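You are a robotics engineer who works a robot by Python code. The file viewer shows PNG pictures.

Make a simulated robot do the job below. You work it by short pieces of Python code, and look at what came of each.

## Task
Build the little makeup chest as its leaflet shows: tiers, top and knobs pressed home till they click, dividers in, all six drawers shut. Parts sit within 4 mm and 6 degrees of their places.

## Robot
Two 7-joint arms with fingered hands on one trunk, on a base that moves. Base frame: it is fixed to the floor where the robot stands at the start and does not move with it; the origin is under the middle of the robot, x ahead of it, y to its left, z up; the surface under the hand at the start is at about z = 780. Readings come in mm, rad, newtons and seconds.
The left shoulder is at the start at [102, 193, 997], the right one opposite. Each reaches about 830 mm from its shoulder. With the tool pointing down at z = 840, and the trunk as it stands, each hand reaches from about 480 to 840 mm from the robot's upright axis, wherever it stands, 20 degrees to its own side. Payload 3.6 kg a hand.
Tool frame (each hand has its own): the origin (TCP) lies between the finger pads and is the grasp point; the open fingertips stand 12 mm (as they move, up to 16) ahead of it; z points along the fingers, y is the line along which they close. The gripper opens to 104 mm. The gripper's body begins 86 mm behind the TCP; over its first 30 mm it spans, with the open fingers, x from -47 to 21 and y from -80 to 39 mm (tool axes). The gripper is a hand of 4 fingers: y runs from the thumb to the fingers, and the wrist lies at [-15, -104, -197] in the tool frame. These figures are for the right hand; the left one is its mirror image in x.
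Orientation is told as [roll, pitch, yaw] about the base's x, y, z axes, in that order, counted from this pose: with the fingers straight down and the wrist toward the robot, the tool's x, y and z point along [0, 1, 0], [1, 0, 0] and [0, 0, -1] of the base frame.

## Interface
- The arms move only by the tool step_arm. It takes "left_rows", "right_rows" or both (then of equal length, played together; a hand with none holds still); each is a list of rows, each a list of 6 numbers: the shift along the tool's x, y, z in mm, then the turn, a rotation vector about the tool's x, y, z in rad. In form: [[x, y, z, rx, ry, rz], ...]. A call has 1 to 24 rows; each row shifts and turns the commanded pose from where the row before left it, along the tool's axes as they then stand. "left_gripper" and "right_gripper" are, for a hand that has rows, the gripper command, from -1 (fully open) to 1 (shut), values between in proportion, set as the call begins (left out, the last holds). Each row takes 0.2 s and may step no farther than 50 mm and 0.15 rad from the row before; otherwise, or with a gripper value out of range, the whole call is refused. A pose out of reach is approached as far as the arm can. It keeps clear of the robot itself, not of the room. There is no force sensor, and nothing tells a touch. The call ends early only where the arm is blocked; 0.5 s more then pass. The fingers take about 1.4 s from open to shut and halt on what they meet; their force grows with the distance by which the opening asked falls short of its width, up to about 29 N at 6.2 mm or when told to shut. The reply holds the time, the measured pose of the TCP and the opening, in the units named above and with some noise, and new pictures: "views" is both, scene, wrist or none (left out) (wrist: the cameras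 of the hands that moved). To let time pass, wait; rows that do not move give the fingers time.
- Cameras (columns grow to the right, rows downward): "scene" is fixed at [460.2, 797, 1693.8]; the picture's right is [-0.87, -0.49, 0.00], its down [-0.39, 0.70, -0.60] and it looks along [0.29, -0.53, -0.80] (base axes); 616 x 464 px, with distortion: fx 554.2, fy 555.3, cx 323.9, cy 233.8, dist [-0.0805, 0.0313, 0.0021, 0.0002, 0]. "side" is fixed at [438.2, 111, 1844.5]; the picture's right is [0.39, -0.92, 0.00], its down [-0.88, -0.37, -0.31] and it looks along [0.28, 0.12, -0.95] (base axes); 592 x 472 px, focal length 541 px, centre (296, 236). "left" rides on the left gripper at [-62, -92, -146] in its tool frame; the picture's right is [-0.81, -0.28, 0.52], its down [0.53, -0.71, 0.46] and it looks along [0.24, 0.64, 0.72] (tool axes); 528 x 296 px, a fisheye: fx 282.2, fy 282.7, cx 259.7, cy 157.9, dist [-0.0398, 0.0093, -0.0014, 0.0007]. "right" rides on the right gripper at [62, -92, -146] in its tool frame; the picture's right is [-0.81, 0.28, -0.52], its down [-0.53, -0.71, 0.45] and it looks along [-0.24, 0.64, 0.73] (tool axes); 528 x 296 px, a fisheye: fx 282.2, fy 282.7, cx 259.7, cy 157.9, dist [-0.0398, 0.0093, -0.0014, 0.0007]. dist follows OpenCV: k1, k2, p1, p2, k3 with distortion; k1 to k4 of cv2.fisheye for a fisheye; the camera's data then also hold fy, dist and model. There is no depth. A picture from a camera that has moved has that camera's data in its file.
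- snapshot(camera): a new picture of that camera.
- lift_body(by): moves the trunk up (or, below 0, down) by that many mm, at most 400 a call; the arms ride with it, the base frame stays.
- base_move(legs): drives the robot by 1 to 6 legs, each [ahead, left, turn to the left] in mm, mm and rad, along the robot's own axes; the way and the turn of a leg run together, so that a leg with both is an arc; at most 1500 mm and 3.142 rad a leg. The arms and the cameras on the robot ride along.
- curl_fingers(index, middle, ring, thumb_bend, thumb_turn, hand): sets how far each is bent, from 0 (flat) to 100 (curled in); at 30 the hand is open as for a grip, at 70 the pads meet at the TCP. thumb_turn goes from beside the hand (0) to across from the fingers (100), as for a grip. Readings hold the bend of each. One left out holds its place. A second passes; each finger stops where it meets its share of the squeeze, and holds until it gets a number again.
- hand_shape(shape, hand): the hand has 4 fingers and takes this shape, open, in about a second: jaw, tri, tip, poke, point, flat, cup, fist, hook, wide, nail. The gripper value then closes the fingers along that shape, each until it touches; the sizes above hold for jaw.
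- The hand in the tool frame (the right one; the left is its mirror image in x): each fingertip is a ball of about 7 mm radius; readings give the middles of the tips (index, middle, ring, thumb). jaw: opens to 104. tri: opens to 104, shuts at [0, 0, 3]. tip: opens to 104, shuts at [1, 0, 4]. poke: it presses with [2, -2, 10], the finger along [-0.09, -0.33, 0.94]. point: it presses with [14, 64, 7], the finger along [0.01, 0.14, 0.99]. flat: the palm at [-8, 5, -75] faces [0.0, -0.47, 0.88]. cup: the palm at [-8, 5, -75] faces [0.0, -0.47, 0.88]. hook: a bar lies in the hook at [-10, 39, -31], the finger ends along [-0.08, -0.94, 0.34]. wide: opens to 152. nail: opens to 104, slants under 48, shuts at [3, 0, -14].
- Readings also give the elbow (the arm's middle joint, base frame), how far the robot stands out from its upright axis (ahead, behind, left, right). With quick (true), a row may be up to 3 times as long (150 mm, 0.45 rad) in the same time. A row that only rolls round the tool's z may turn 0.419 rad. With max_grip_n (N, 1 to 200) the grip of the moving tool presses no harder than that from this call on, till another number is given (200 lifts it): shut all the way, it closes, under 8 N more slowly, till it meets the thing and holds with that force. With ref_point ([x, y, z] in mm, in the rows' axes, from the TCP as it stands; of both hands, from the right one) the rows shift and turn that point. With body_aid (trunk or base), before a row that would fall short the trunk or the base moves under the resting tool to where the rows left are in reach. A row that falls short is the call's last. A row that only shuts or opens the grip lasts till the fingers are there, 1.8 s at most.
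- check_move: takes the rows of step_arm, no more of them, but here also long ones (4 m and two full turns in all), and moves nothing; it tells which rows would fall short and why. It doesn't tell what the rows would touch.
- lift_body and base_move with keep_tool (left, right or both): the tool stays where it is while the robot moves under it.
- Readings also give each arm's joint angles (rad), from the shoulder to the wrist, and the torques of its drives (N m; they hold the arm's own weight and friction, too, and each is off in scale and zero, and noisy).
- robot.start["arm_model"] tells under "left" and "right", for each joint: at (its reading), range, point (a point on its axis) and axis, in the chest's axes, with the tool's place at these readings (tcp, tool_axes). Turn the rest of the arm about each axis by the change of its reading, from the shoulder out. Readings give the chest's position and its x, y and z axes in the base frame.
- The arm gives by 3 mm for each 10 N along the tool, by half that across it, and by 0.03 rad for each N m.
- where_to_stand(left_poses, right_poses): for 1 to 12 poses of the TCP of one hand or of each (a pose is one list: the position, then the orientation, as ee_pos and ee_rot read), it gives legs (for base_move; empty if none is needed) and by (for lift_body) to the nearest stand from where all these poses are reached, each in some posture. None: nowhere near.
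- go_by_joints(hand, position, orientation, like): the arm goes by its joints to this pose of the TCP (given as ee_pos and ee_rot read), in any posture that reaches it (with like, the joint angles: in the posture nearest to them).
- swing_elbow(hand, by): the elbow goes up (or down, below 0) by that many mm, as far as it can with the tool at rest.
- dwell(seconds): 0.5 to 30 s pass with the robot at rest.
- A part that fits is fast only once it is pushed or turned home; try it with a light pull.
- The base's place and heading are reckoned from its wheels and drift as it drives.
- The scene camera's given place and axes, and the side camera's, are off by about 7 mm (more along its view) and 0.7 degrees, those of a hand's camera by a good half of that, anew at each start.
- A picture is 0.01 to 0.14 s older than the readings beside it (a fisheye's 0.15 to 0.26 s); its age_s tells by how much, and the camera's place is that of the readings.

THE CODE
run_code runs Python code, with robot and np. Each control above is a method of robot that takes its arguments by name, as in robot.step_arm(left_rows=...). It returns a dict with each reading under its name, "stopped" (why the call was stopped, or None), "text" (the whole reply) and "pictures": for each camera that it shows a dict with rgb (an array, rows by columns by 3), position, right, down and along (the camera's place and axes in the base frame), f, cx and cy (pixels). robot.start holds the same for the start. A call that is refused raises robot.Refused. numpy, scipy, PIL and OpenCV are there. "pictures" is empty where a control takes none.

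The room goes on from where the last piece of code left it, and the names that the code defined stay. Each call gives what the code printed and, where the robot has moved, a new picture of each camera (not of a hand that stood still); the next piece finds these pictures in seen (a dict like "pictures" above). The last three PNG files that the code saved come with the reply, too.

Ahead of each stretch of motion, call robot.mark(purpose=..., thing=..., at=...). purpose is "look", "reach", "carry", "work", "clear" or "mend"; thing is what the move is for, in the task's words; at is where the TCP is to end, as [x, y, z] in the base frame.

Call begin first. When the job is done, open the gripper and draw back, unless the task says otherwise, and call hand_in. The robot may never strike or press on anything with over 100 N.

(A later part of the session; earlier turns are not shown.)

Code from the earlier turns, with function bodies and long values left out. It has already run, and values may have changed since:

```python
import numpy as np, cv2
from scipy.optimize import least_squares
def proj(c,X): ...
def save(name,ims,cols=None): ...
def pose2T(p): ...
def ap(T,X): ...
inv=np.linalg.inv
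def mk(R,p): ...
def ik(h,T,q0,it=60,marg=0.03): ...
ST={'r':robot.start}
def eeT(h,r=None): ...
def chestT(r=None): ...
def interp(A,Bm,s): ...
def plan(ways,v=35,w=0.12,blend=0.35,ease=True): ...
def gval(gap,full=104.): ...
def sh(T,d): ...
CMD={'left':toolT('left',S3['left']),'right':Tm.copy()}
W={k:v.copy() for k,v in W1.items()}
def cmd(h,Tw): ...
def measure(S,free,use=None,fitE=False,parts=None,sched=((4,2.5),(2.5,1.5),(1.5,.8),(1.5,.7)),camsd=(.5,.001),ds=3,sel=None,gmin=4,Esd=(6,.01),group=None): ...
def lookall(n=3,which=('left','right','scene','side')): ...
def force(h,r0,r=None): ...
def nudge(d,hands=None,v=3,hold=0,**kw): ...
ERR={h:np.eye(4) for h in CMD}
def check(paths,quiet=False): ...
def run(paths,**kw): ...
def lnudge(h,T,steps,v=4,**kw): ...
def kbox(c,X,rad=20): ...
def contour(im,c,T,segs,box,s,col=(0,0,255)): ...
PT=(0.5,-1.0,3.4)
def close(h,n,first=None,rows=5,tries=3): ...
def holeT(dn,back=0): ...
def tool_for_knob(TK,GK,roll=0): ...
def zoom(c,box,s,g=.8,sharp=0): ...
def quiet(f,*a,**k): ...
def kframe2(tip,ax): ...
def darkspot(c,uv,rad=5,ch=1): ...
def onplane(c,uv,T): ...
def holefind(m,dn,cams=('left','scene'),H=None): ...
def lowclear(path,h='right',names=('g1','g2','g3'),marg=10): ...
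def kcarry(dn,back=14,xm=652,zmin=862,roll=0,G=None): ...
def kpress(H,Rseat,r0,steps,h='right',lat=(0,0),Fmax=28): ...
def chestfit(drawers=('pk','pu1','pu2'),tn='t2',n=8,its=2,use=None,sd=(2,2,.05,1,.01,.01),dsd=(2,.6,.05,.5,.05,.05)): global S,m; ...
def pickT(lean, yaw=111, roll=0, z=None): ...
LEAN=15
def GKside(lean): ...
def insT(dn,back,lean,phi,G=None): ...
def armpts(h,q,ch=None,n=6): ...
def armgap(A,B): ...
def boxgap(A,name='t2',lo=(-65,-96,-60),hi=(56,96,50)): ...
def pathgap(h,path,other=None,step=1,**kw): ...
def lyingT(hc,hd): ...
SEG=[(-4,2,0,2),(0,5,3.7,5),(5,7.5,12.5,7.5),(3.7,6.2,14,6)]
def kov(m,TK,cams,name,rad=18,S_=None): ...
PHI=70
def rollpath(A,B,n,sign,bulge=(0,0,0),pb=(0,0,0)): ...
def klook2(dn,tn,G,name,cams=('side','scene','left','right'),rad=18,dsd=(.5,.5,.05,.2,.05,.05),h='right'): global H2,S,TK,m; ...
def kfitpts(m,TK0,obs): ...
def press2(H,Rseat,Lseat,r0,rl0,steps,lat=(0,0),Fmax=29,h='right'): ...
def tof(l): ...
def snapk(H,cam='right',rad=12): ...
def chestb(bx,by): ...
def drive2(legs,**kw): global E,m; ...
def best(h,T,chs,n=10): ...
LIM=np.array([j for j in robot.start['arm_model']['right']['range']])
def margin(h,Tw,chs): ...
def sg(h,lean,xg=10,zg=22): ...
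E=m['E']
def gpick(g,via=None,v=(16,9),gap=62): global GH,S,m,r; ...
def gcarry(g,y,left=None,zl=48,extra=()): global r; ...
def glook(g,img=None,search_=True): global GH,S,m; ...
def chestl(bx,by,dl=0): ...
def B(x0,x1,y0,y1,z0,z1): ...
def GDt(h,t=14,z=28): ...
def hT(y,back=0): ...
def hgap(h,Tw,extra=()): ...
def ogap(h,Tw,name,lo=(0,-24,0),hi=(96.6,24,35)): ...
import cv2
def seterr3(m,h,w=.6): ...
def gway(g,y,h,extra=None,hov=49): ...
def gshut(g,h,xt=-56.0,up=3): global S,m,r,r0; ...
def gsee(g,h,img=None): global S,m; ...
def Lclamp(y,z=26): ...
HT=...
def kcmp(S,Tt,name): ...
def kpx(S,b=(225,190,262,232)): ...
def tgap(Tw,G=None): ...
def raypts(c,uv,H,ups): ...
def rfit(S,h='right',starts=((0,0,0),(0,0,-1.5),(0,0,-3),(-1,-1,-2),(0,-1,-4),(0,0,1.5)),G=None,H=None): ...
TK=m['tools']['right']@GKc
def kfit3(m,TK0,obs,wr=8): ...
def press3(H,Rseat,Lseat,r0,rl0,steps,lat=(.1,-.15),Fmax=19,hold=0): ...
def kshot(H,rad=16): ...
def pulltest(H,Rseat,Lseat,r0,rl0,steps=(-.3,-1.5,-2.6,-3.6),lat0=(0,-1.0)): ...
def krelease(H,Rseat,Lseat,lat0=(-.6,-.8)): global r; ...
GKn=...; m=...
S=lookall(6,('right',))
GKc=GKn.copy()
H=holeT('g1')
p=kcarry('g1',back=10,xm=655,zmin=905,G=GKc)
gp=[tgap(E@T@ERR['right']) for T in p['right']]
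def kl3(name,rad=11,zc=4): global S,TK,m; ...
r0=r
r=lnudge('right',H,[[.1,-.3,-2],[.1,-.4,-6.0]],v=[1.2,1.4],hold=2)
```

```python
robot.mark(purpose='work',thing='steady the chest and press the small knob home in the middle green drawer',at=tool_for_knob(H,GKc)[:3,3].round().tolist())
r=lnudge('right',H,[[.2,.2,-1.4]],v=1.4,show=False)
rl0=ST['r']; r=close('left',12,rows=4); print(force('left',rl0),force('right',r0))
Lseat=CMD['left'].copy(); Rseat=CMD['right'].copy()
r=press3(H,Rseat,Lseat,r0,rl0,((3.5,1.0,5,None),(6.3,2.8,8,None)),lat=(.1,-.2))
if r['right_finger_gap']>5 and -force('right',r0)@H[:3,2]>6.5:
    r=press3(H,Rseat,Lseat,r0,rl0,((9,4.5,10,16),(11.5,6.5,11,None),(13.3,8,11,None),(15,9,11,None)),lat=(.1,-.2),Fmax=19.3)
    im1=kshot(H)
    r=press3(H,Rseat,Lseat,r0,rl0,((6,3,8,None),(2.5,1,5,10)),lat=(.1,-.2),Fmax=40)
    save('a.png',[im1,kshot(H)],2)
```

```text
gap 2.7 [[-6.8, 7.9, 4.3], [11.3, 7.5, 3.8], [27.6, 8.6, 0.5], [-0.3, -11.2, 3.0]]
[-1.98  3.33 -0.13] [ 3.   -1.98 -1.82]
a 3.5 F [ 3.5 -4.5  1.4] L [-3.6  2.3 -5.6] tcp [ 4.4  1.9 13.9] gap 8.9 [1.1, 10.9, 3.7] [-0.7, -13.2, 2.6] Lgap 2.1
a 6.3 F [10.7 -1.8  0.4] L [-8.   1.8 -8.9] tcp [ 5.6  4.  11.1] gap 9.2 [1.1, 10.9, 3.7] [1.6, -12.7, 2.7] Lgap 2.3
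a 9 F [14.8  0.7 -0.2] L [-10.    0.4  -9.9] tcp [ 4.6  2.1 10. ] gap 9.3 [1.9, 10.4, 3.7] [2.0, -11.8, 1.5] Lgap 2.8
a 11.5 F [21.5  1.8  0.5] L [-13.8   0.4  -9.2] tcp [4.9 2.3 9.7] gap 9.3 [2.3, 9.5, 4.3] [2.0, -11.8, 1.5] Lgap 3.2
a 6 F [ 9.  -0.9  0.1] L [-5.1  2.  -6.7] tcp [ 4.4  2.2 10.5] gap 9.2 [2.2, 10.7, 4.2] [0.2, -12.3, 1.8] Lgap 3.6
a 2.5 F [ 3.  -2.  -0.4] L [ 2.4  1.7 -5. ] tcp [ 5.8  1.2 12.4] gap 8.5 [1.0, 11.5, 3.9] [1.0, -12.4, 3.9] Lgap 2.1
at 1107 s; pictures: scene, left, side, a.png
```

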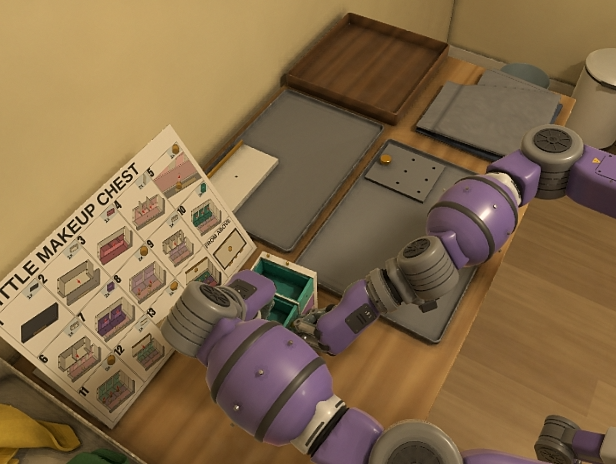

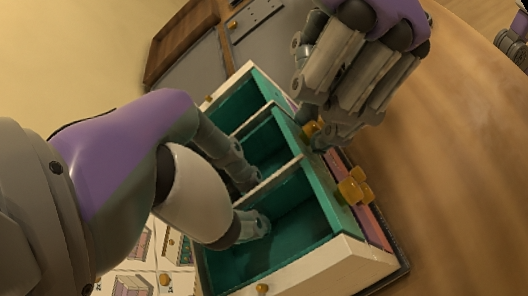

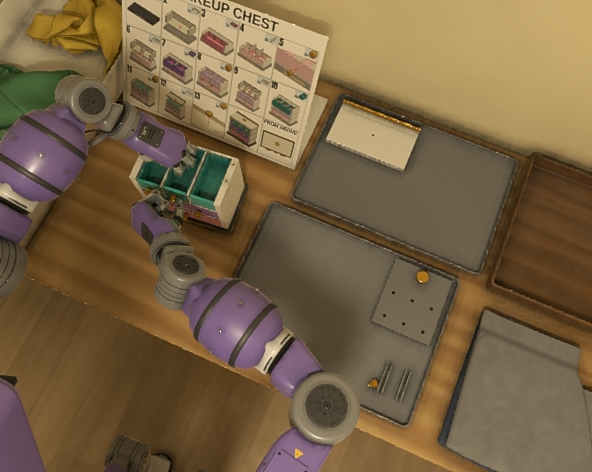

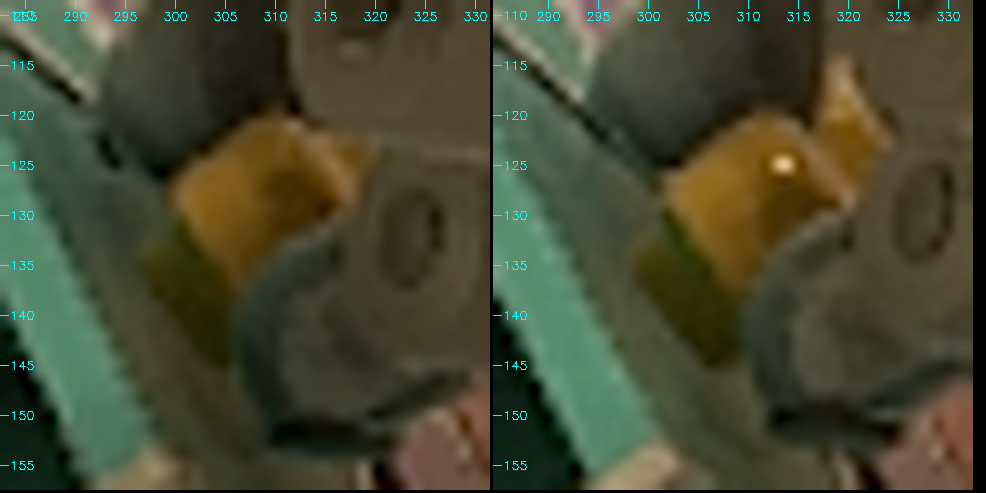

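```python
robot.mark(purpose='work',thing='try the knob of the middle green drawer with a light pull',at=(E@CMD['right'])[:3,3].round().tolist())
r=pulltest(H,Rseat,Lseat,r0,rl0,steps=(.3,-1.0,-2.1,-3.1),lat0=(0,0))
save('b.png',[kshot(H)],1)
```

```text
a 0.3 F [-1.4 -3.3 -0.2] L [ 3.6  2.3 -4.5] tcp [ 5.8  1.1 12.6] gap 8.6 [1.0, 11.5, 3.9] [1.0, -12.4, 3.9] Lgap 2.9
a -1.0 F [-1.3 -0.6 -3. ] L [ 3.8  2.4 -4.2] tcp [ 4.5  2.6 13.3] gap 8.6 [1.0, 11.5, 3.9] [-0.2, -12.0, 2.8] Lgap 3.1
a -2.1 F [-2.4 -1.8 -1.4] L [ 4.8  2.8 -3.3] tcp [ 4.7  2.6 13.4] gap 8.6 [1.0, 11.5, 3.9] [-0.2, -12.0, 2.8] Lgap 3.1
a -3.1 F [-5.3 -3.2 -1.4] L [ 5.1  2.8 -3.6] tcp [ 4.7  1.7 15.5] gap 7.6 [1.3, 11.0, 4.7] [-0.2, -12.0, 2.8] Lgap 3.3
at 1109 s; pictures: scene, side, b.png
```

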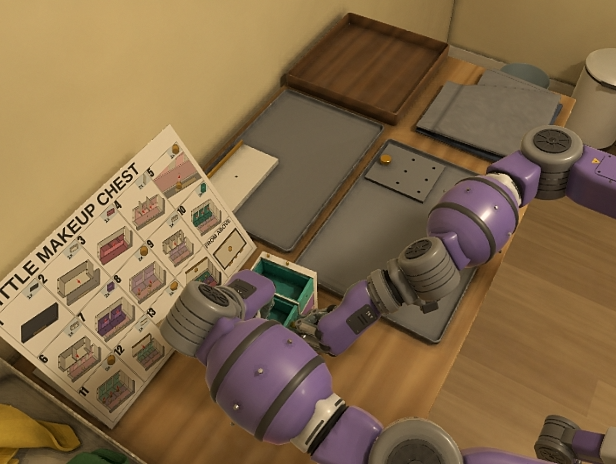

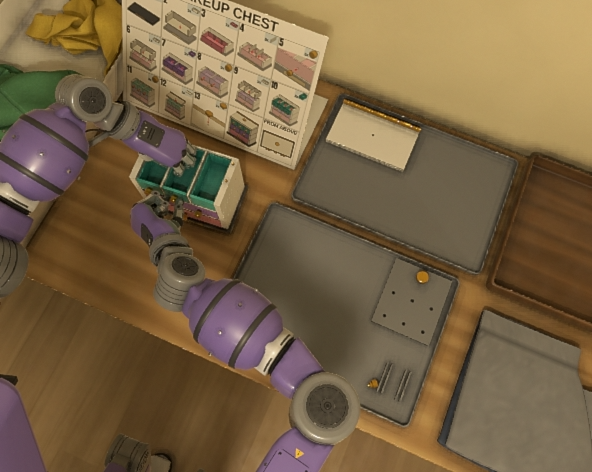

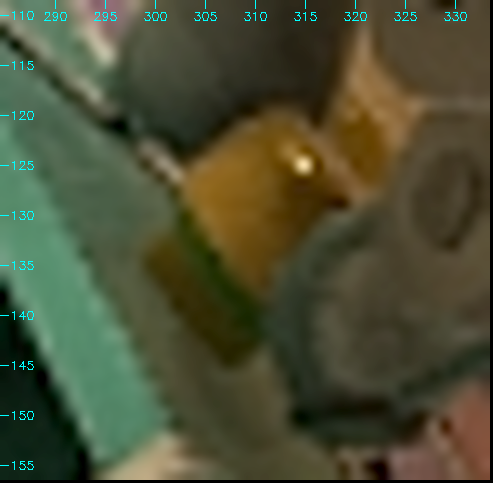

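```python
krelease(H,Rseat,Lseat,lat0=(0,.3))
print(LEAN,PHI)
S=lookall(12,('side','scene')); m=quiet(measure,S,{},camsd=(1,.0015),use=['side','scene']); cs=m['cams']['side']; cc=m['cams']['scene']
save('t1.png',[zoom(S['side'],(360,357,398,397),18,.7,.5),zoom(S['scene'],(455,185,495,218),18,.7,.5)],2)
```

```text
t1110.9 right pos [696.3 464.8 913.4] err [-0.33  2.47  0.5 ] [-0.07  0.16  0.03] gap 25.0 q [1.97, 0.31, -1.55, 1.66, 0.57, -0.68, -0.23] elb [458.5, 73.1, 1045.5]
t1110.9 left pos [760.7 493.2 915.2] err [ 1.17  0.31 -1.26] [-0.1  -0.31 -0.24] gap 22.3 q [2.07, 0.35, -1.17, 0.53, 1.82, -1.45, -1.4] elb [452.7, 605.8, 1087.1]
15 70
at 1111 s; pictures: scene, right, left, side, t1.png
```

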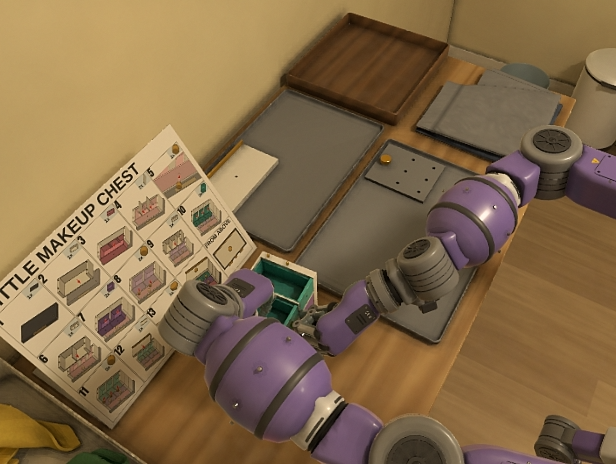

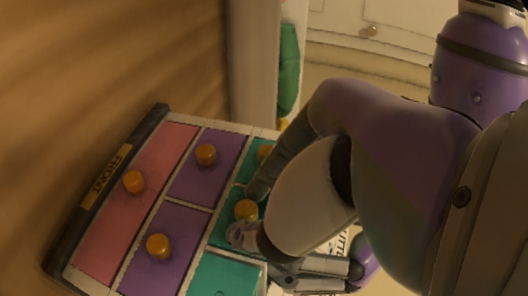

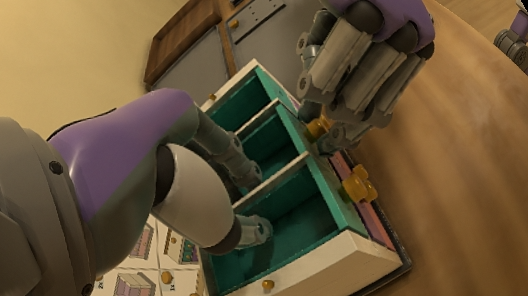

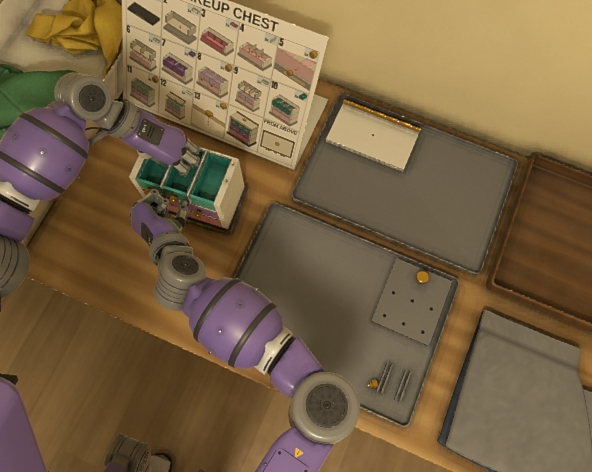

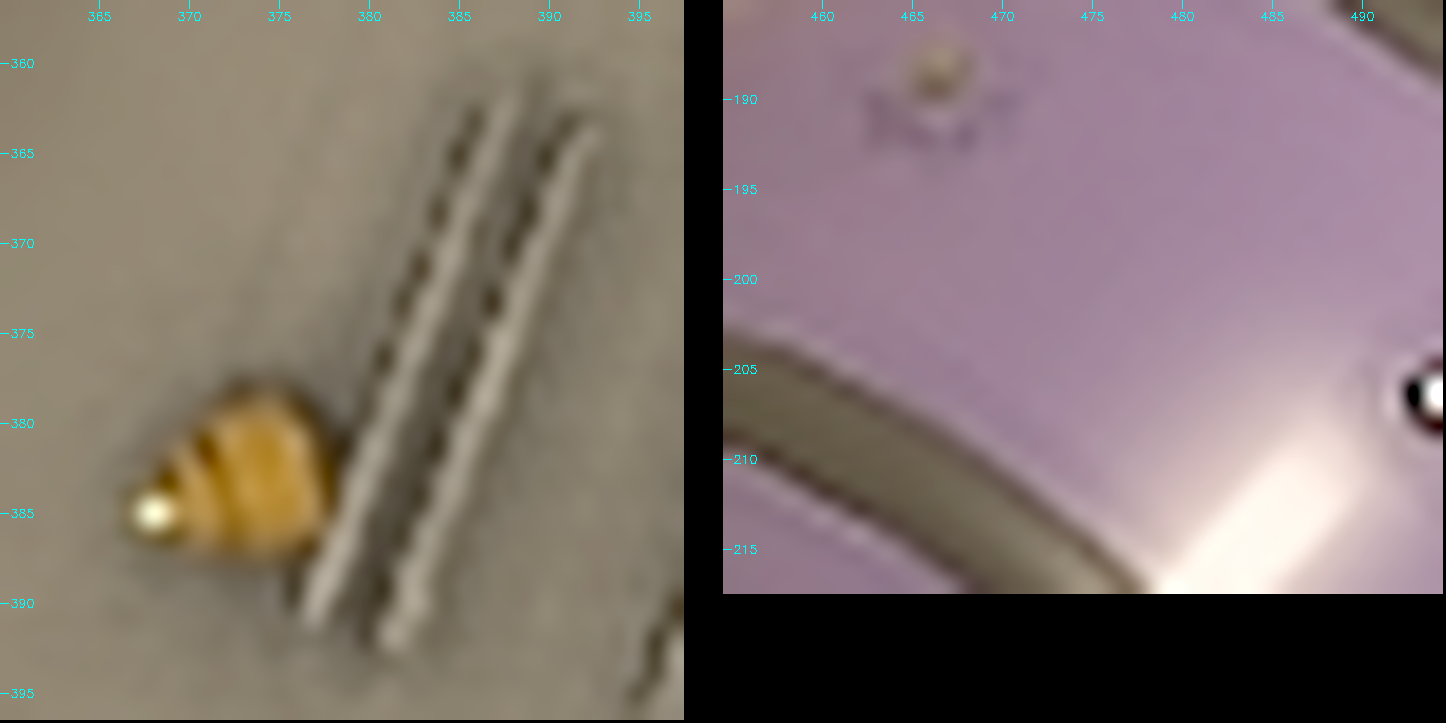

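```python
def tri2(obs,X0=(540,-10,790)):
    r_=least_squares(lambda X:np.concatenate([np.ravel(proj(c,X[None]))-np.array(uv) for c,uv in obs]),np.array(X0,float)); return r_.x.round(1),np.round(r_.fun,1)
print('head',tri2([(cs,(374.2,382.7)),(cc,(479.9,205.8))]))
print('tip',tri2([(cs,(368.1,384.9)),(cc,(481.3,209.7))]))
print('railA near',tri2([(cs,(376.7,391.2)),(cc,(486.2,204.8))]),'far',tri2([(cs,(387.9,361.7)),(cc,(459.8,193.4))]))
print('railB near',tri2([(cs,(381.2,392.5)),(cc,(487.6,201.7))]),'far',tri2([(cs,(392.4,363.4)),(cc,(461.6,190.3))]))
for z in(792,):
    Z=mk(np.eye(3),[0,0,z]); hc=onplane(cs,[374.2,382.7],Z); ts=onplane(cs,[368.1,384.9],Z); print(hc,ts,np.degrees(np.arctan2(*(ts-hc)[[1,0]])),np.linalg.norm(ts-hc))
    hc=onplane(cc,[479.9,205.8],Z); ts=onplane(cc,[481.3,209.7],Z); print(hc,ts,np.degrees(np.arctan2(*(ts-hc)[[1,0]])),np.linalg.norm(ts-hc))
print('tray corner',onplane(cs,[406,425],mk(np.eye(3),[0,0,788])),onplane(cs,[356,402],mk(np.eye(3),[0,0,788])))
```

```text
head (array([545. , -14.6, 793.8]), array([-0.1,  0.3, -0.3, -0.2]))
tip (array([537.7,  -5.3, 794.4]), array([ 0.1, -0.2,  0.2,  0.1]))
railA near (array([533.3, -24.5, 792.9]), array([ 0.1, -0.2,  0.2,  0.1])) far (array([592.9, -25.4, 794. ]), array([ 0.1, -0.3,  0.3,  0.2]))
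railB near (array([533.9, -32.9, 794.2]), array([-0.,  0., -0., -0.])) far (array([592.8, -34.2, 795.5]), array([ 0.1, -0.2,  0.2,  0.1]))
[545.78 -14.82   0.  ] [537.52  -5.55   0.  ] 131.68831571159765 12.416049453505941
[544.53 -16.07   0.  ] [538.33  -7.48   0.  ] 125.84003663190339 10.587675217478031
tray corner [497.63 -96.2    0.  ] [499.91   4.21   0.  ]
at 1111 s; pictures: none, as the robot has not moved
```

```python
LEAN=18; HC=np.array([545.3,-15.0,792.3]); HD=130.
u=np.array([np.cos(np.radians(HD)),np.sin(np.radians(HD)),0]); XK=HC.copy()
Tp=pickT(LEAN,HD-90,0,z=801.5); Th=sh(Tp,[0,0,30]); ch=chestT(); print('pick',margin('right',Tp,ch))
ERR['right']=mk(np.eye(3),[0.3,-0.5,0])
a=E@CMD['right']@ERR['right']; w0=sh(a,26*H[:3,2]); w1=interp(a,Th,.25); w1[:3,3]=[635,370,915]; w2=interp(a,Th,.75); w2[:3,3]=[570,100,880]
pr=plan({'right':[cmd('right',T) for T in(w0,w1,w2,Th)]},v=[11,38,46,28],w=.14,blend=.4)['right']
pl=plan({'left':[cmd('left',T) for T in(Lclamp(26.5,62),Lclamp(0,68),Lclamp(-26.5,62),Lclamp(-26.5,27))]},v=[14,16,16,10],w=.1,blend=.3)['left']
print(len(pr),len(pl)); n=max(len(pr),len(pl)+4); pl=[CMD['left']]*(n-len(pl))+pl; pr=pr+[pr[-1]]*(n-len(pr))
check({'left':pl,'right':pr}); pathgap('right',pr,pl,step=2,name='t3',lo=(-53,-96,-100))
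print([ap(inv(pose2T(W['t3']))@E@T@ERR['left'],[0,0,0]).round().tolist() for T in pl[4:]])
aL=np.radians(LEAN); st=np.array([np.cos(aL),0,np.sin(aL)]); GS=kframe2(np.array([0.5,-1.0,3.8])+13.8*st,-st)
for phi in(50,60,70,80):
    T=insT('g3',0,LEAN,phi,GS); q,e=ik('right',inv(ch)@cmd('right',T),np.array([1.6,.66,-1.1,1.95,1.25,-1.2,2.85]))
    A_=np.c_[ap(T,HT[:,:3]),HT[:,3]]; B_=np.c_[ap(Lclamp(-26.5),HT[:,:3]*[-1,1,1]),HT[:,3]]
    print(phi,q.round(2),round(e,3),'hands',armgap(A_,B_),'chest',tgap(T))
print(LIM.T)
```

```text
pick (0.88, 6, [227, -152, 1013])
17 11
17 rows: every row is in reach
0 [691.0, 459.0, 913.0] chest (-3, 20) arm (40, 20, 20) table 112 q [2.0, 0.3, -1.6, 1.7, 0.6, -0.7, -0.2]
2 [669.0, 448.0, 913.0] chest (20, 20) arm (64, 20, 20) table 112 q [1.9, 0.4, -1.5, 1.8, 0.5, -0.8, -0.2]
4 [644.0, 391.0, 914.0] chest (48, 19) arm (86, 19, 16) table 113 q [1.9, 0.5, -1.5, 2.0, 0.7, -0.8, -0.0]
6 [622.0, 313.0, 908.0] chest (67, 19) arm (135, 19, 16) table 107 q [1.9, 0.8, -1.4, 2.1, 0.9, -0.8, 0.0]
8 [601.0, 226.0, 896.0] chest (126, 19) arm (208, 16, 16) table 95 q [1.9, 1.0, -1.4, 2.1, 1.2, -0.8, -0.1]
10 [580.0, 141.0, 884.0] chest (206, 16) arm (269, 16, 16) table 83 q [1.9, 1.2, -1.4, 2.0, 1.6, -0.8, -0.3]
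12 [565.0, 73.0, 869.0] chest (275, 16) arm (275, 0, 0) table 68 q [1.9, 1.4, -1.4, 1.9, 1.9, -0.8, -0.5]
14 [555.0, 21.0, 849.0] chest (330, 16) arm (275, 0, 0) table 48 q [1.8, 1.4, -1.4, 1.7, 2.1, -0.9, -0.6]
16 [548.0, -15.0, 834.0] chest (369, 19) arm (275, 0, 0) table 33 q [1.8, 1.4, -1.4, 1.6, 2.2, -1.0, -0.7]
[[3.0, 27.0, 27.0], [3.0, 27.0, 27.0], [3.0, 27.0, 34.0], [3.0, 27.0, 47.0], [3.0, 25.0, 60.0], [3.0, 13.0, 65.0], [3.0, -1.0, 67.0], [3.0, -16.0, 64.0], [3.0, -26.0, 59.0], [3.0, -27.0, 50.0], [3.0, -26.0, 41.0], [3.0, -26.0, 31.0], [3.0, -26.0, 27.0]]
50 [ 1.95  0.21 -1.23  1.3   1.21 -1.51  2.73] 0.0 hands (39, 9, 5) chest 1
60 [ 1.88  0.29 -1.16  1.36  1.26 -1.39  2.71] 0.0 hands (42, 7, 3) chest 1
70 [ 1.79  0.36 -1.1   1.39  1.34 -1.25  2.67] 0.0 hands (41, 7, 3) chest 1
80 [ 1.7   0.4  -1.04  1.4   1.43 -1.13  2.59] 0.0 hands (40, 7, 3) chest 1
[[-1.15 -0.4  -2.57  0.03 -2.86 -2.01 -3.  ]
 [ 2.97  2.57  2.57  2.51  2.86  2.01  3.  ]]
at 1111 s; pictures: scene, side
```

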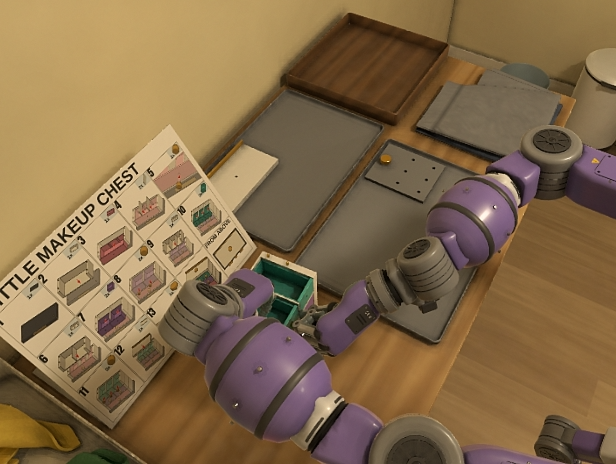

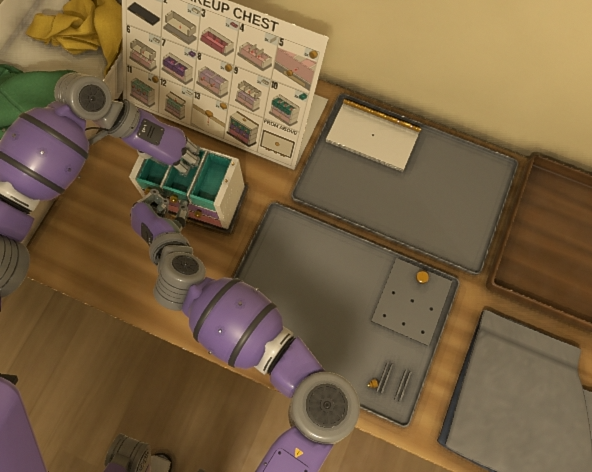

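```python
robot.mark(purpose='mend',thing='loose small knob on the tray',at=Tp[:3,3].round().tolist())
r=run({'left':pl,'right':pr},grip={'right':gval(22),'left':gval(24)},hold=2); print(r['right_fingertips'])
S=lookall(8); m=measure(S,{},camsd=(1.5,.002)); Tt=m['tools']['right']
print('pinch cam',ap(Tt,PT),'ee',ap(E@eeT('right'),PT),'cmd',ap(E@CMD['right']@ERR['right'],PT))
TL=inv(pose2T(W['t3']))@m['tools']['left']; print('left',TL[:3,3])
def lyingT(hc,hd):
    u=np.array([np.cos(np.radians(hd)),np.sin(np.radians(hd)),0]); return kframe2(np.array(hc)+12.8*u,-u)
RAIL=np.array([[x,y,793.3] for x in np.arange(533.3,594,3) for y in(-23.2,-26.2)])
def lk(name,rad=24):
    ims=[]
    for k in('right','side','scene'):
        c=m['cams'][k]; b=kbox(c,HC,rad); s_=int(600/(b[2]-b[0])); im=zoom(S[k],b,s_,.8,.5); contour(im,c,lyingT(HC,HD),SEG[:3],b,s_)
        for uv in proj(c,RAIL): cv2.circle(im,(int((uv[0]-b[0]+.5)*s_),int((uv[1]-b[1]+.5)*s_)),1,(255,0,0),-1)
        ims.append(im)
    save(name,ims,3)
lk('t2.png')
```

```text
t1114.8 left pos [763.7 441.  913.5] err [-0.2   0.95 -2.98] [-0.1  -0.31 -0.14] gap 25.4 q [2.08, 0.27, -1.2, 0.55, 1.82, -1.39, -1.32] elb [459.7, 585.0, 1084.8]
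t1114.8 right pos [547.9 -12.6 833. ] err [-2.23  1.26 -1.49] [ 0.17  0.22 -0.19] gap 20.5 q [1.76, 1.4, -1.38, 1.58, 2.16, -1.0, -0.66] elb [236.2, -163.7, 1071.7]
[[0.8, 17.4, 4.0], [-8.6, -3.7, -46.6], [-25.0, -6.9, -54.2], [0.0, -18.7, 2.9]]
n 4511 med 0.212
cams {'left': [0.08, 0.11, 1.56, 0.02, 0.03, -0.2], 'right': [-0.34, -0.45, -0.44, 0.03, 0.04, -0.11], 'scene': [-0.06, 0.03, -0.14, 0.0, 0.01, 0.01], 'side': [-0.01, -0.02, -0.1, 0.0, -0.01, 0.03]} E [ 0. -0.  0.]
pinch cam [543.59 -14.29 830.62] ee [543.63 -13.61 829.93] cmd [545.3 -15.  831.5]
left [  2.93 -26.95  26.83]
at 1115 s; pictures: scene, right, left, side, t2.png
```

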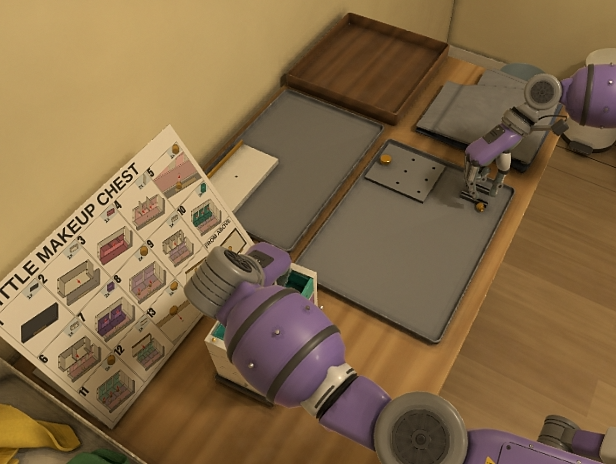

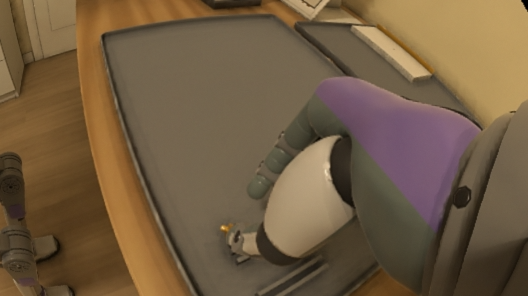

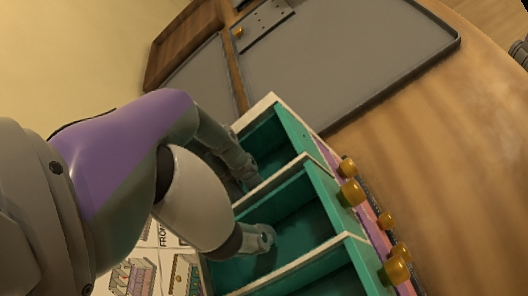

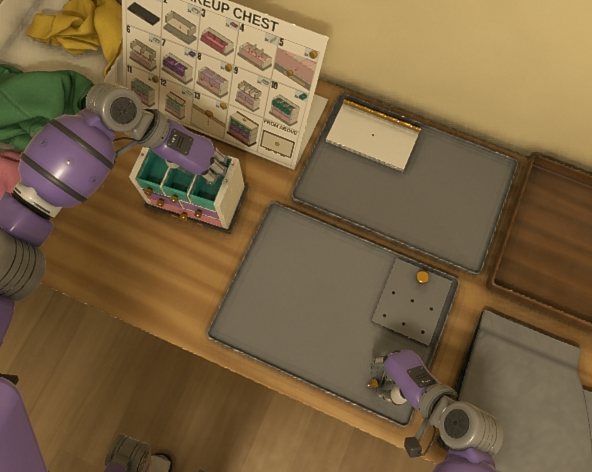

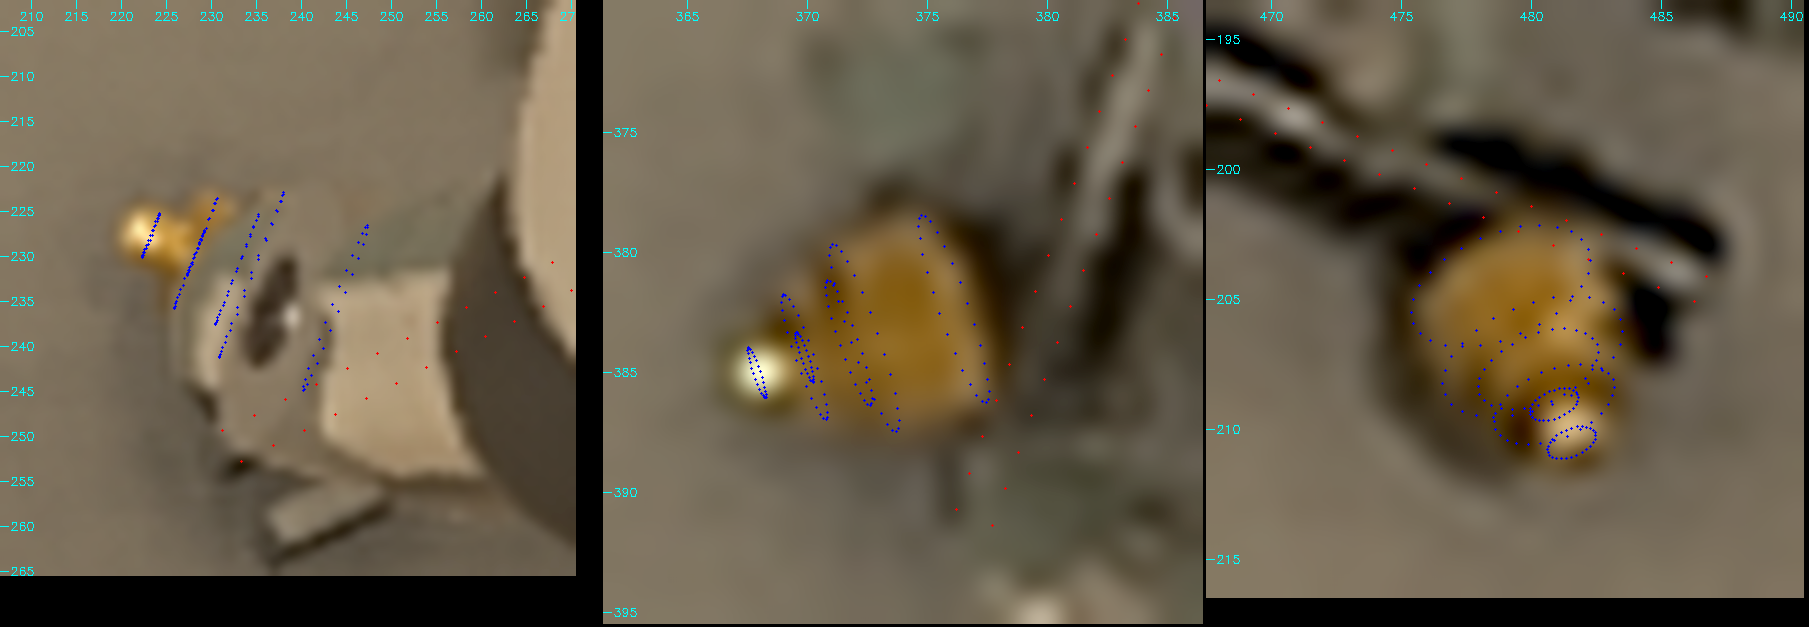

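```python
seterr3(m,'right',.5); r0=ST['r']
Tp=pickT(LEAN,HD-90,0,z=803.5)
r=run(plan({'right':[cmd('right',sh(Tp,[0,0,8])),cmd('right',Tp)]},v=[12,4]),hold=2); print(force('right',r0),r['right_fingertips'])
def lsee(name):
    global S,m,Tt
    S=lookall(8); m=quiet(measure,S,{},camsd=(1.5,.002)); Tt=m['tools']['right']
    print('pinch cam',ap(Tt,PT).round(1),'ee',ap(E@eeT('right'),PT).round(1),'tips',ap(Tt,ST['r']['right_fingertips'])[[0,3]].round(1).tolist()); lk(name)
lsee('t1.png')
```

```text
t1116.3 right pos [550.3 -12.8 808.3] err [-1.52  2.07  0.57] [ 0.14  0.25 -0.06] gap 20.5 q [1.71, 1.37, -1.39, 1.55, 2.17, -0.96, -0.71] elb [239.8, -160.8, 1065.3]
[-0.42 -0.47  1.43] [[0.8, 17.4, 4.0], [-8.6, -3.7, -46.6], [-25.0, -6.9, -54.2], [0.0, -18.7, 2.9]]
pinch cam [546.3 -14.6 804.1] ee [546.  -13.8 805.2] tips [[560.1, -2.3, 803.6], [533.2, -26.5, 804.5]]
at 1116 s; pictures: scene, right, side, t1.png
```

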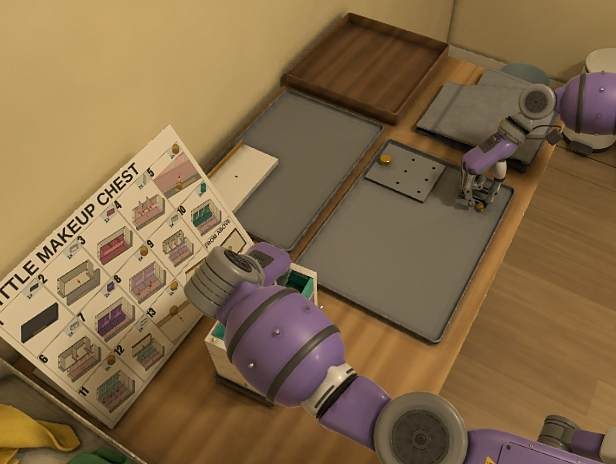

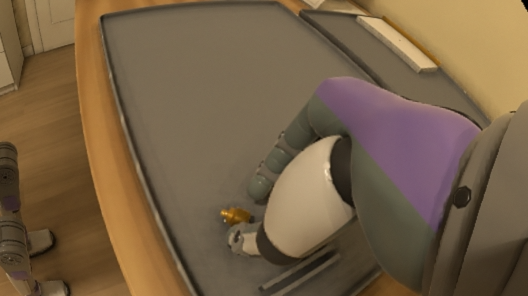

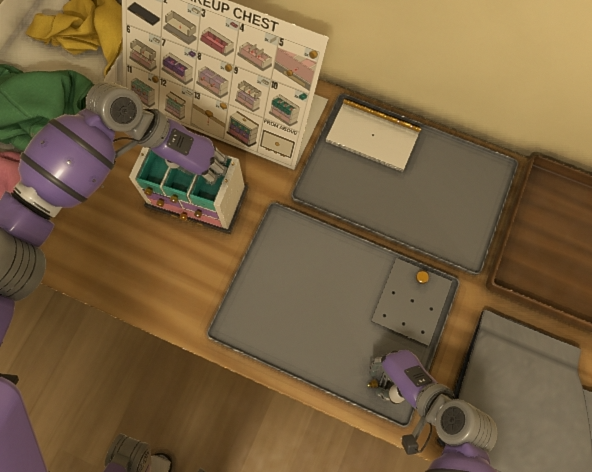

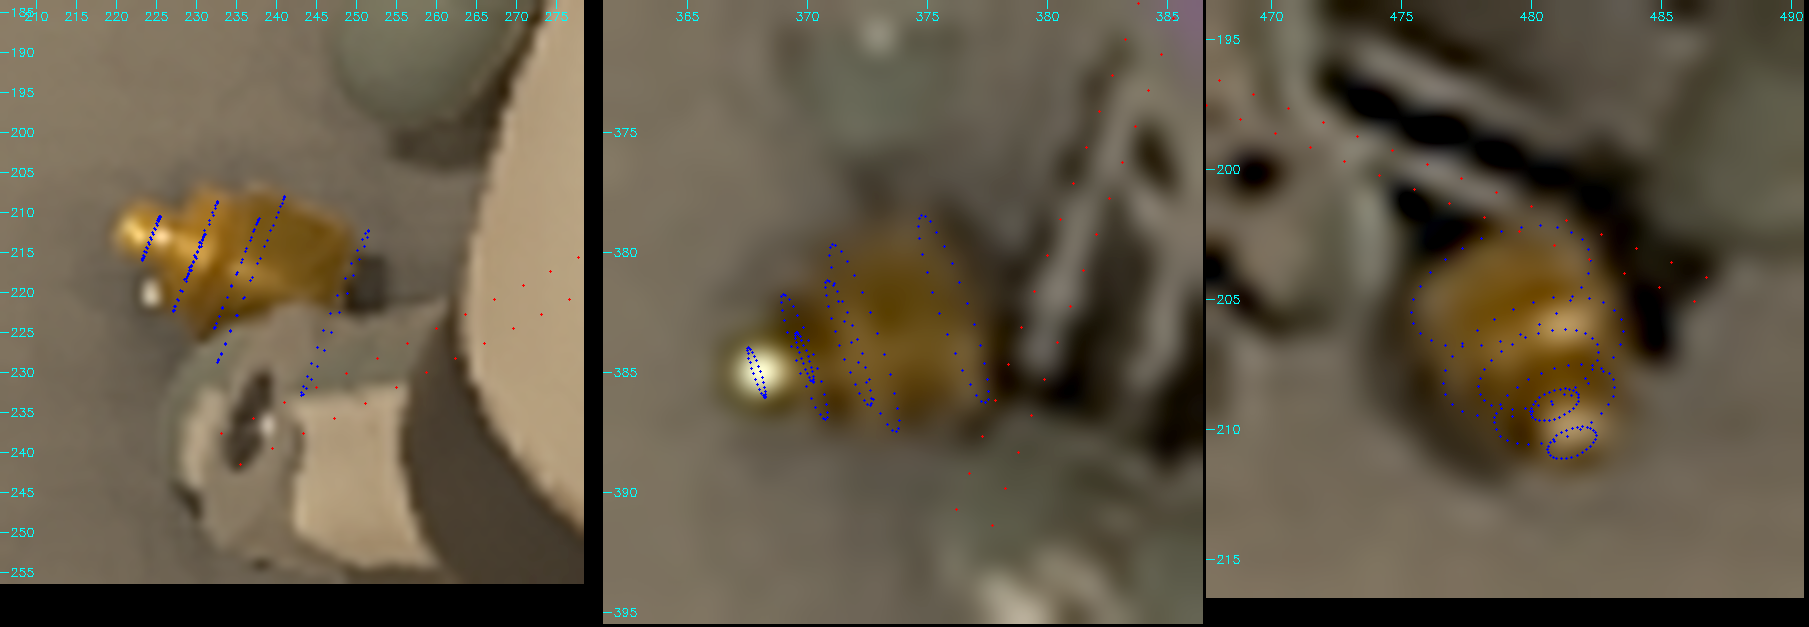

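```python
HC=HC+1.5*u; v40=np.array([u[1],-u[0],0])
d=1.5*u-1.2*v40
r=run({'right':[sh(CMD['right'],inv(E)[:3,:3]@d)]*3},grip={'right':gval(5)},max_grip_n=6,show=False); print(r['right_finger_gap'],r['right_fingertips']); r0=r
r=nudge([0,0,-4.0],['right'],v=1.4,hold=2); print(force('right',r0),r['right_fingertips'])
lsee('t2.png')
```

```text
8.0 [[2.1, 6.2, 4.0], [-8.9, -4.0, -49.2], [-25.6, -7.2, -57.3], [0.7, -7.3, 2.2]]
t1118.5 right pos [548.8 -13.6 805.3] err [-1.13  0.9   1.57] [ 0.13  0.09 -0.11] gap 6.3 q [1.7, 1.38, -1.39, 1.56, 2.17, -0.96, -0.71] elb [237.7, -159.9, 1062.0]
[ 0.54  2.1  -7.48] [[0.7, 9.8, 4.6], [-8.6, -4.0, -47.7], [-25.5, -7.6, -54.8], [0.2, -9.7, 3.5]]
pinch cam [545.1 -14.9 802.6] ee [544.5 -14.6 802.2] tips [[553.0, -7.5, 801.5], [538.6, -20.7, 802.4]]
at 1119 s; pictures: scene, right, side, t2.png
```

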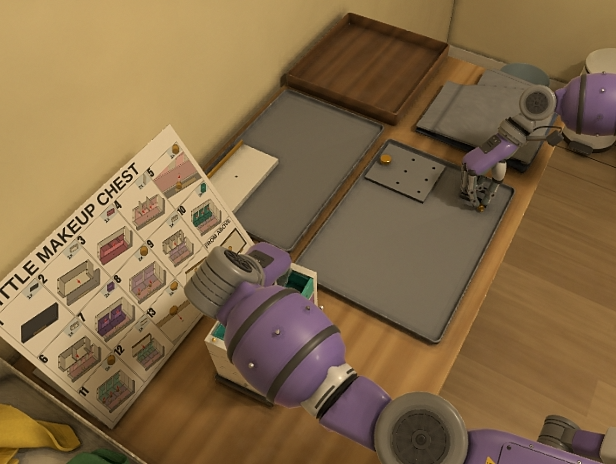

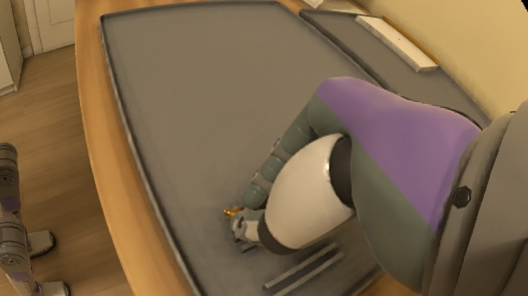

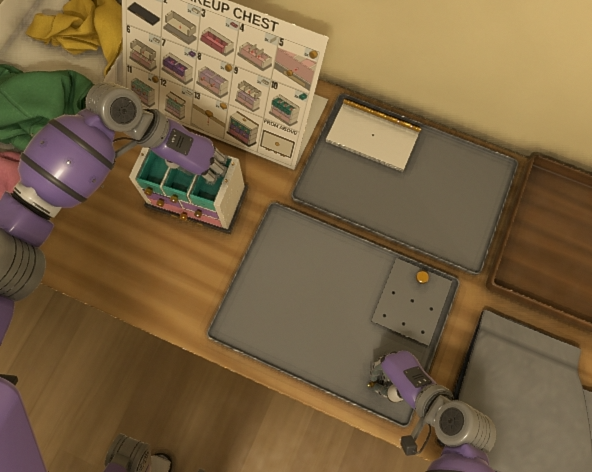

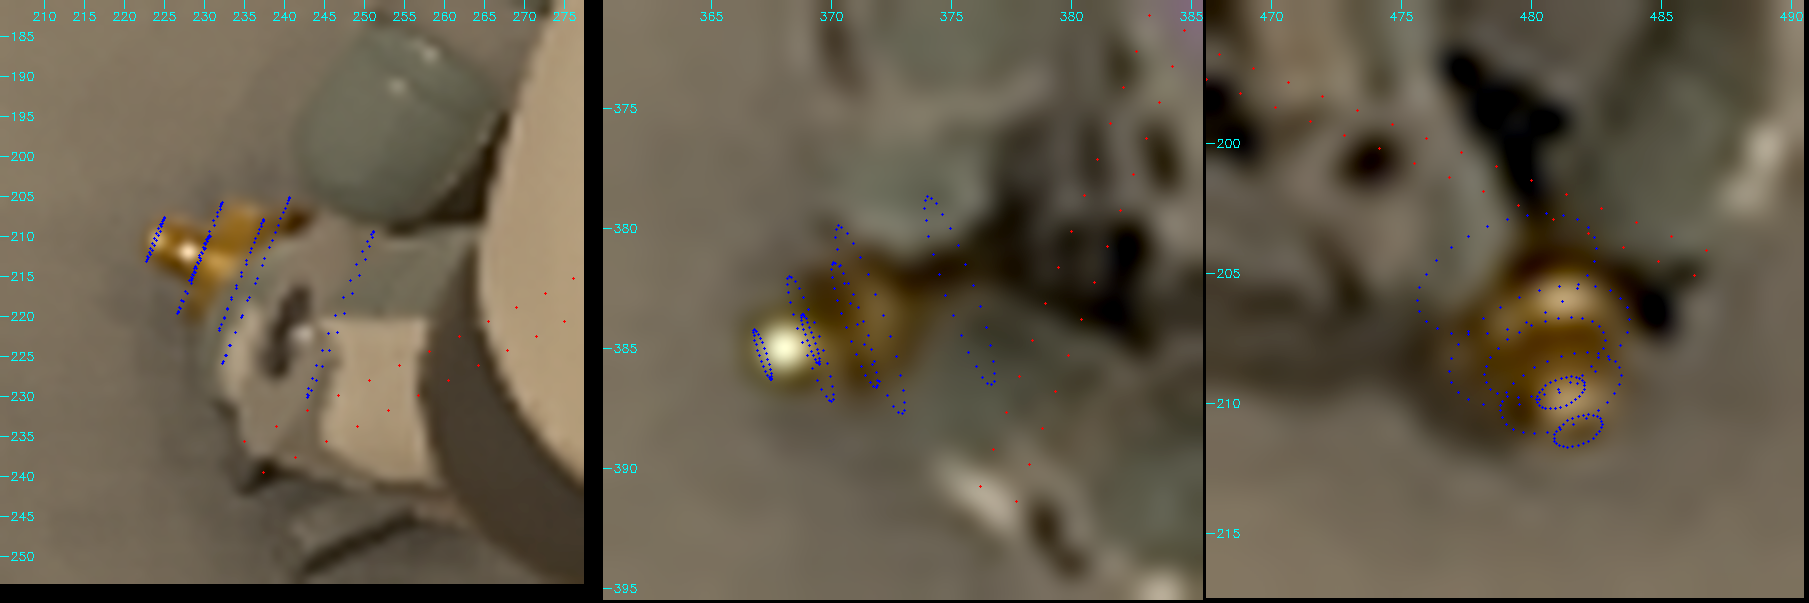

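```python
r=nudge([0,0,1.0],['right'],v=1.0,show=False); print(force('right',r0))
r=nudge(16*u,['right'],v=2.5,hold=2); print(force('right',r0),r['right_fingertips'])
HC0=HC.copy(); HC=HC+14*u
lsee('t1.png')
```

```text
[ 0.01  0.33 -5.73]
t1120.8 right pos [539.1  -0.2 803.2] err [-0.47  2.11 -1.53] [ 0.13  0.09 -0.06] gap 4.9 q [1.68, 1.4, -1.39, 1.63, 2.15, -0.91, -0.68] elb [231.4, -164.6, 1065.8]
[-0.06  0.25 -0.75] [[0.7, 9.8, 4.6], [-8.6, -4.0, -47.7], [-25.5, -7.6, -54.8], [0.1, -11.6, 3.4]]
pinch cam [534.4  -2.7 799.9] ee [534.9  -1.2 800.1] tips [[542.3, 4.7, 798.8], [526.5, -9.8, 799.8]]
at 1121 s; pictures: scene, right, side, t1.png
```

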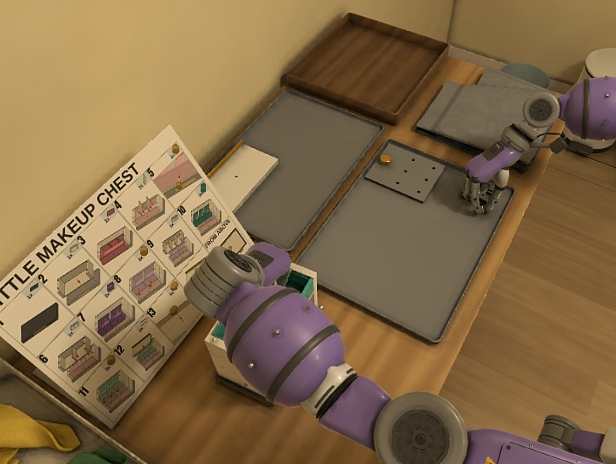

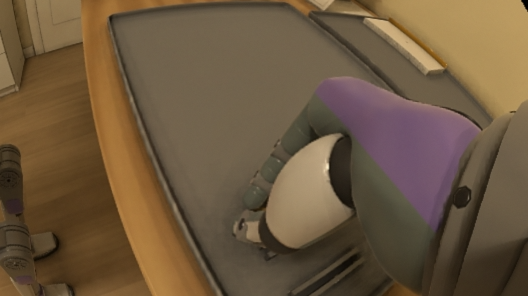

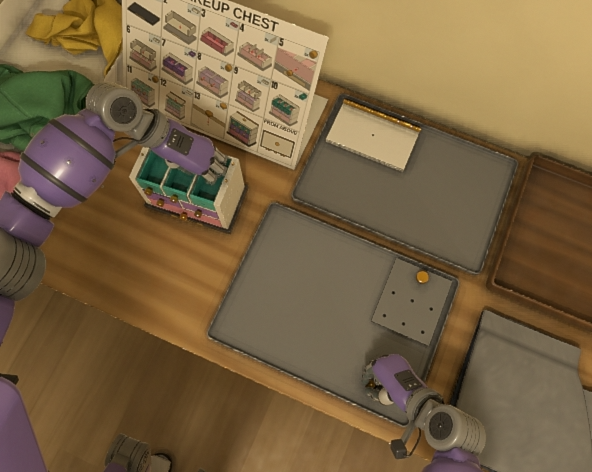

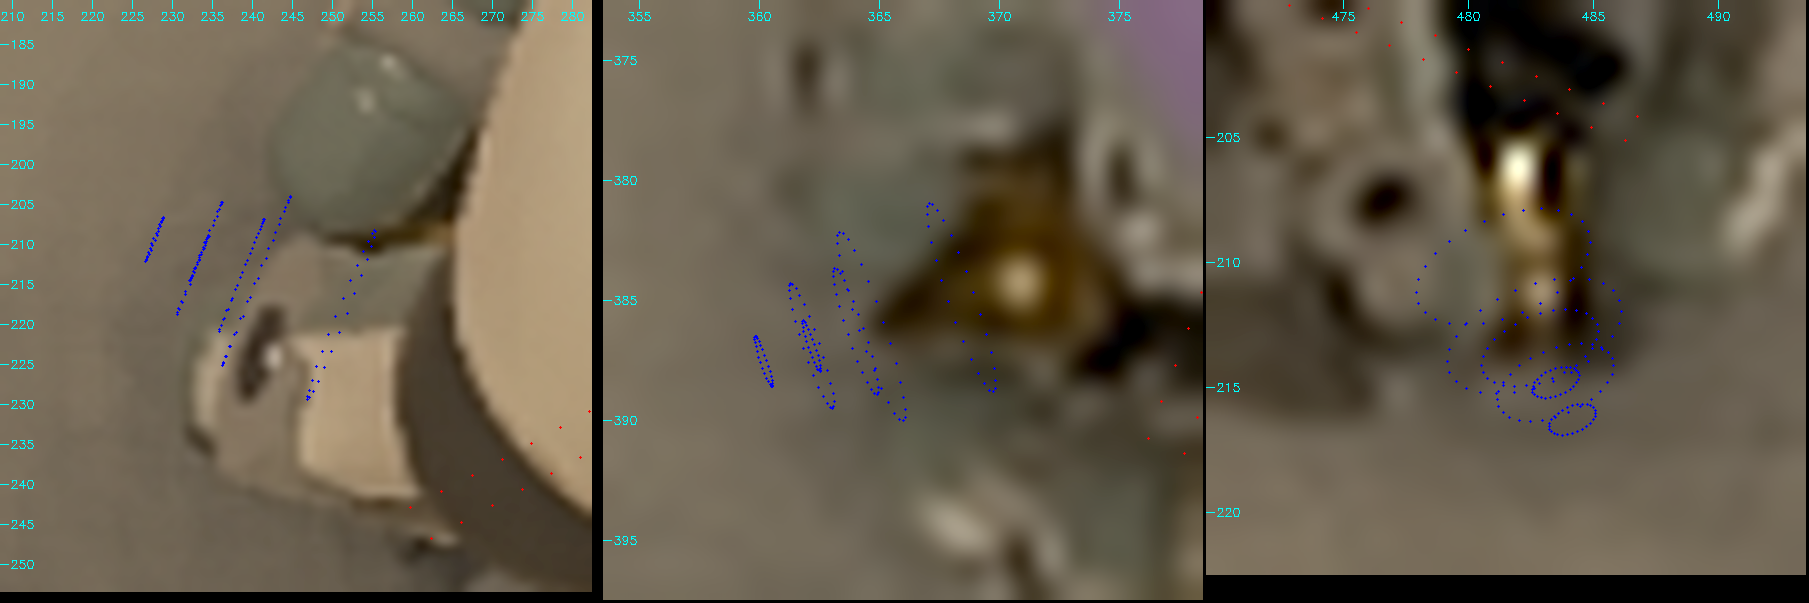

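```python
cs=m['cams']['side']; cc=m['cams']['scene']; cr=m['cams']['right']
print('bright',tri2([(cs,(370.9,384.2)),(cc,(482.0,206.3))]), tri2([(cs,(370.9,384.2)),(cc,(482.9,211.0))]))
S=lookall(12)
save('t2.png',[zoom(S['side'],(358,372,384,398),24,.6,.5),zoom(S['scene'],(470,195,496,221),24,.6,.5),zoom(S['right'],(230,190,280,240),12,.6,.5)],3)
```

```text
bright (array([539.7,  -8.9, 800.9]), array([-0. ,  0.1, -0.1, -0.1])) (array([538.2, -10.2, 787.4]), array([-0.6,  1.5, -1.6, -0.8]))
at 1121 s; pictures: t2.png
```

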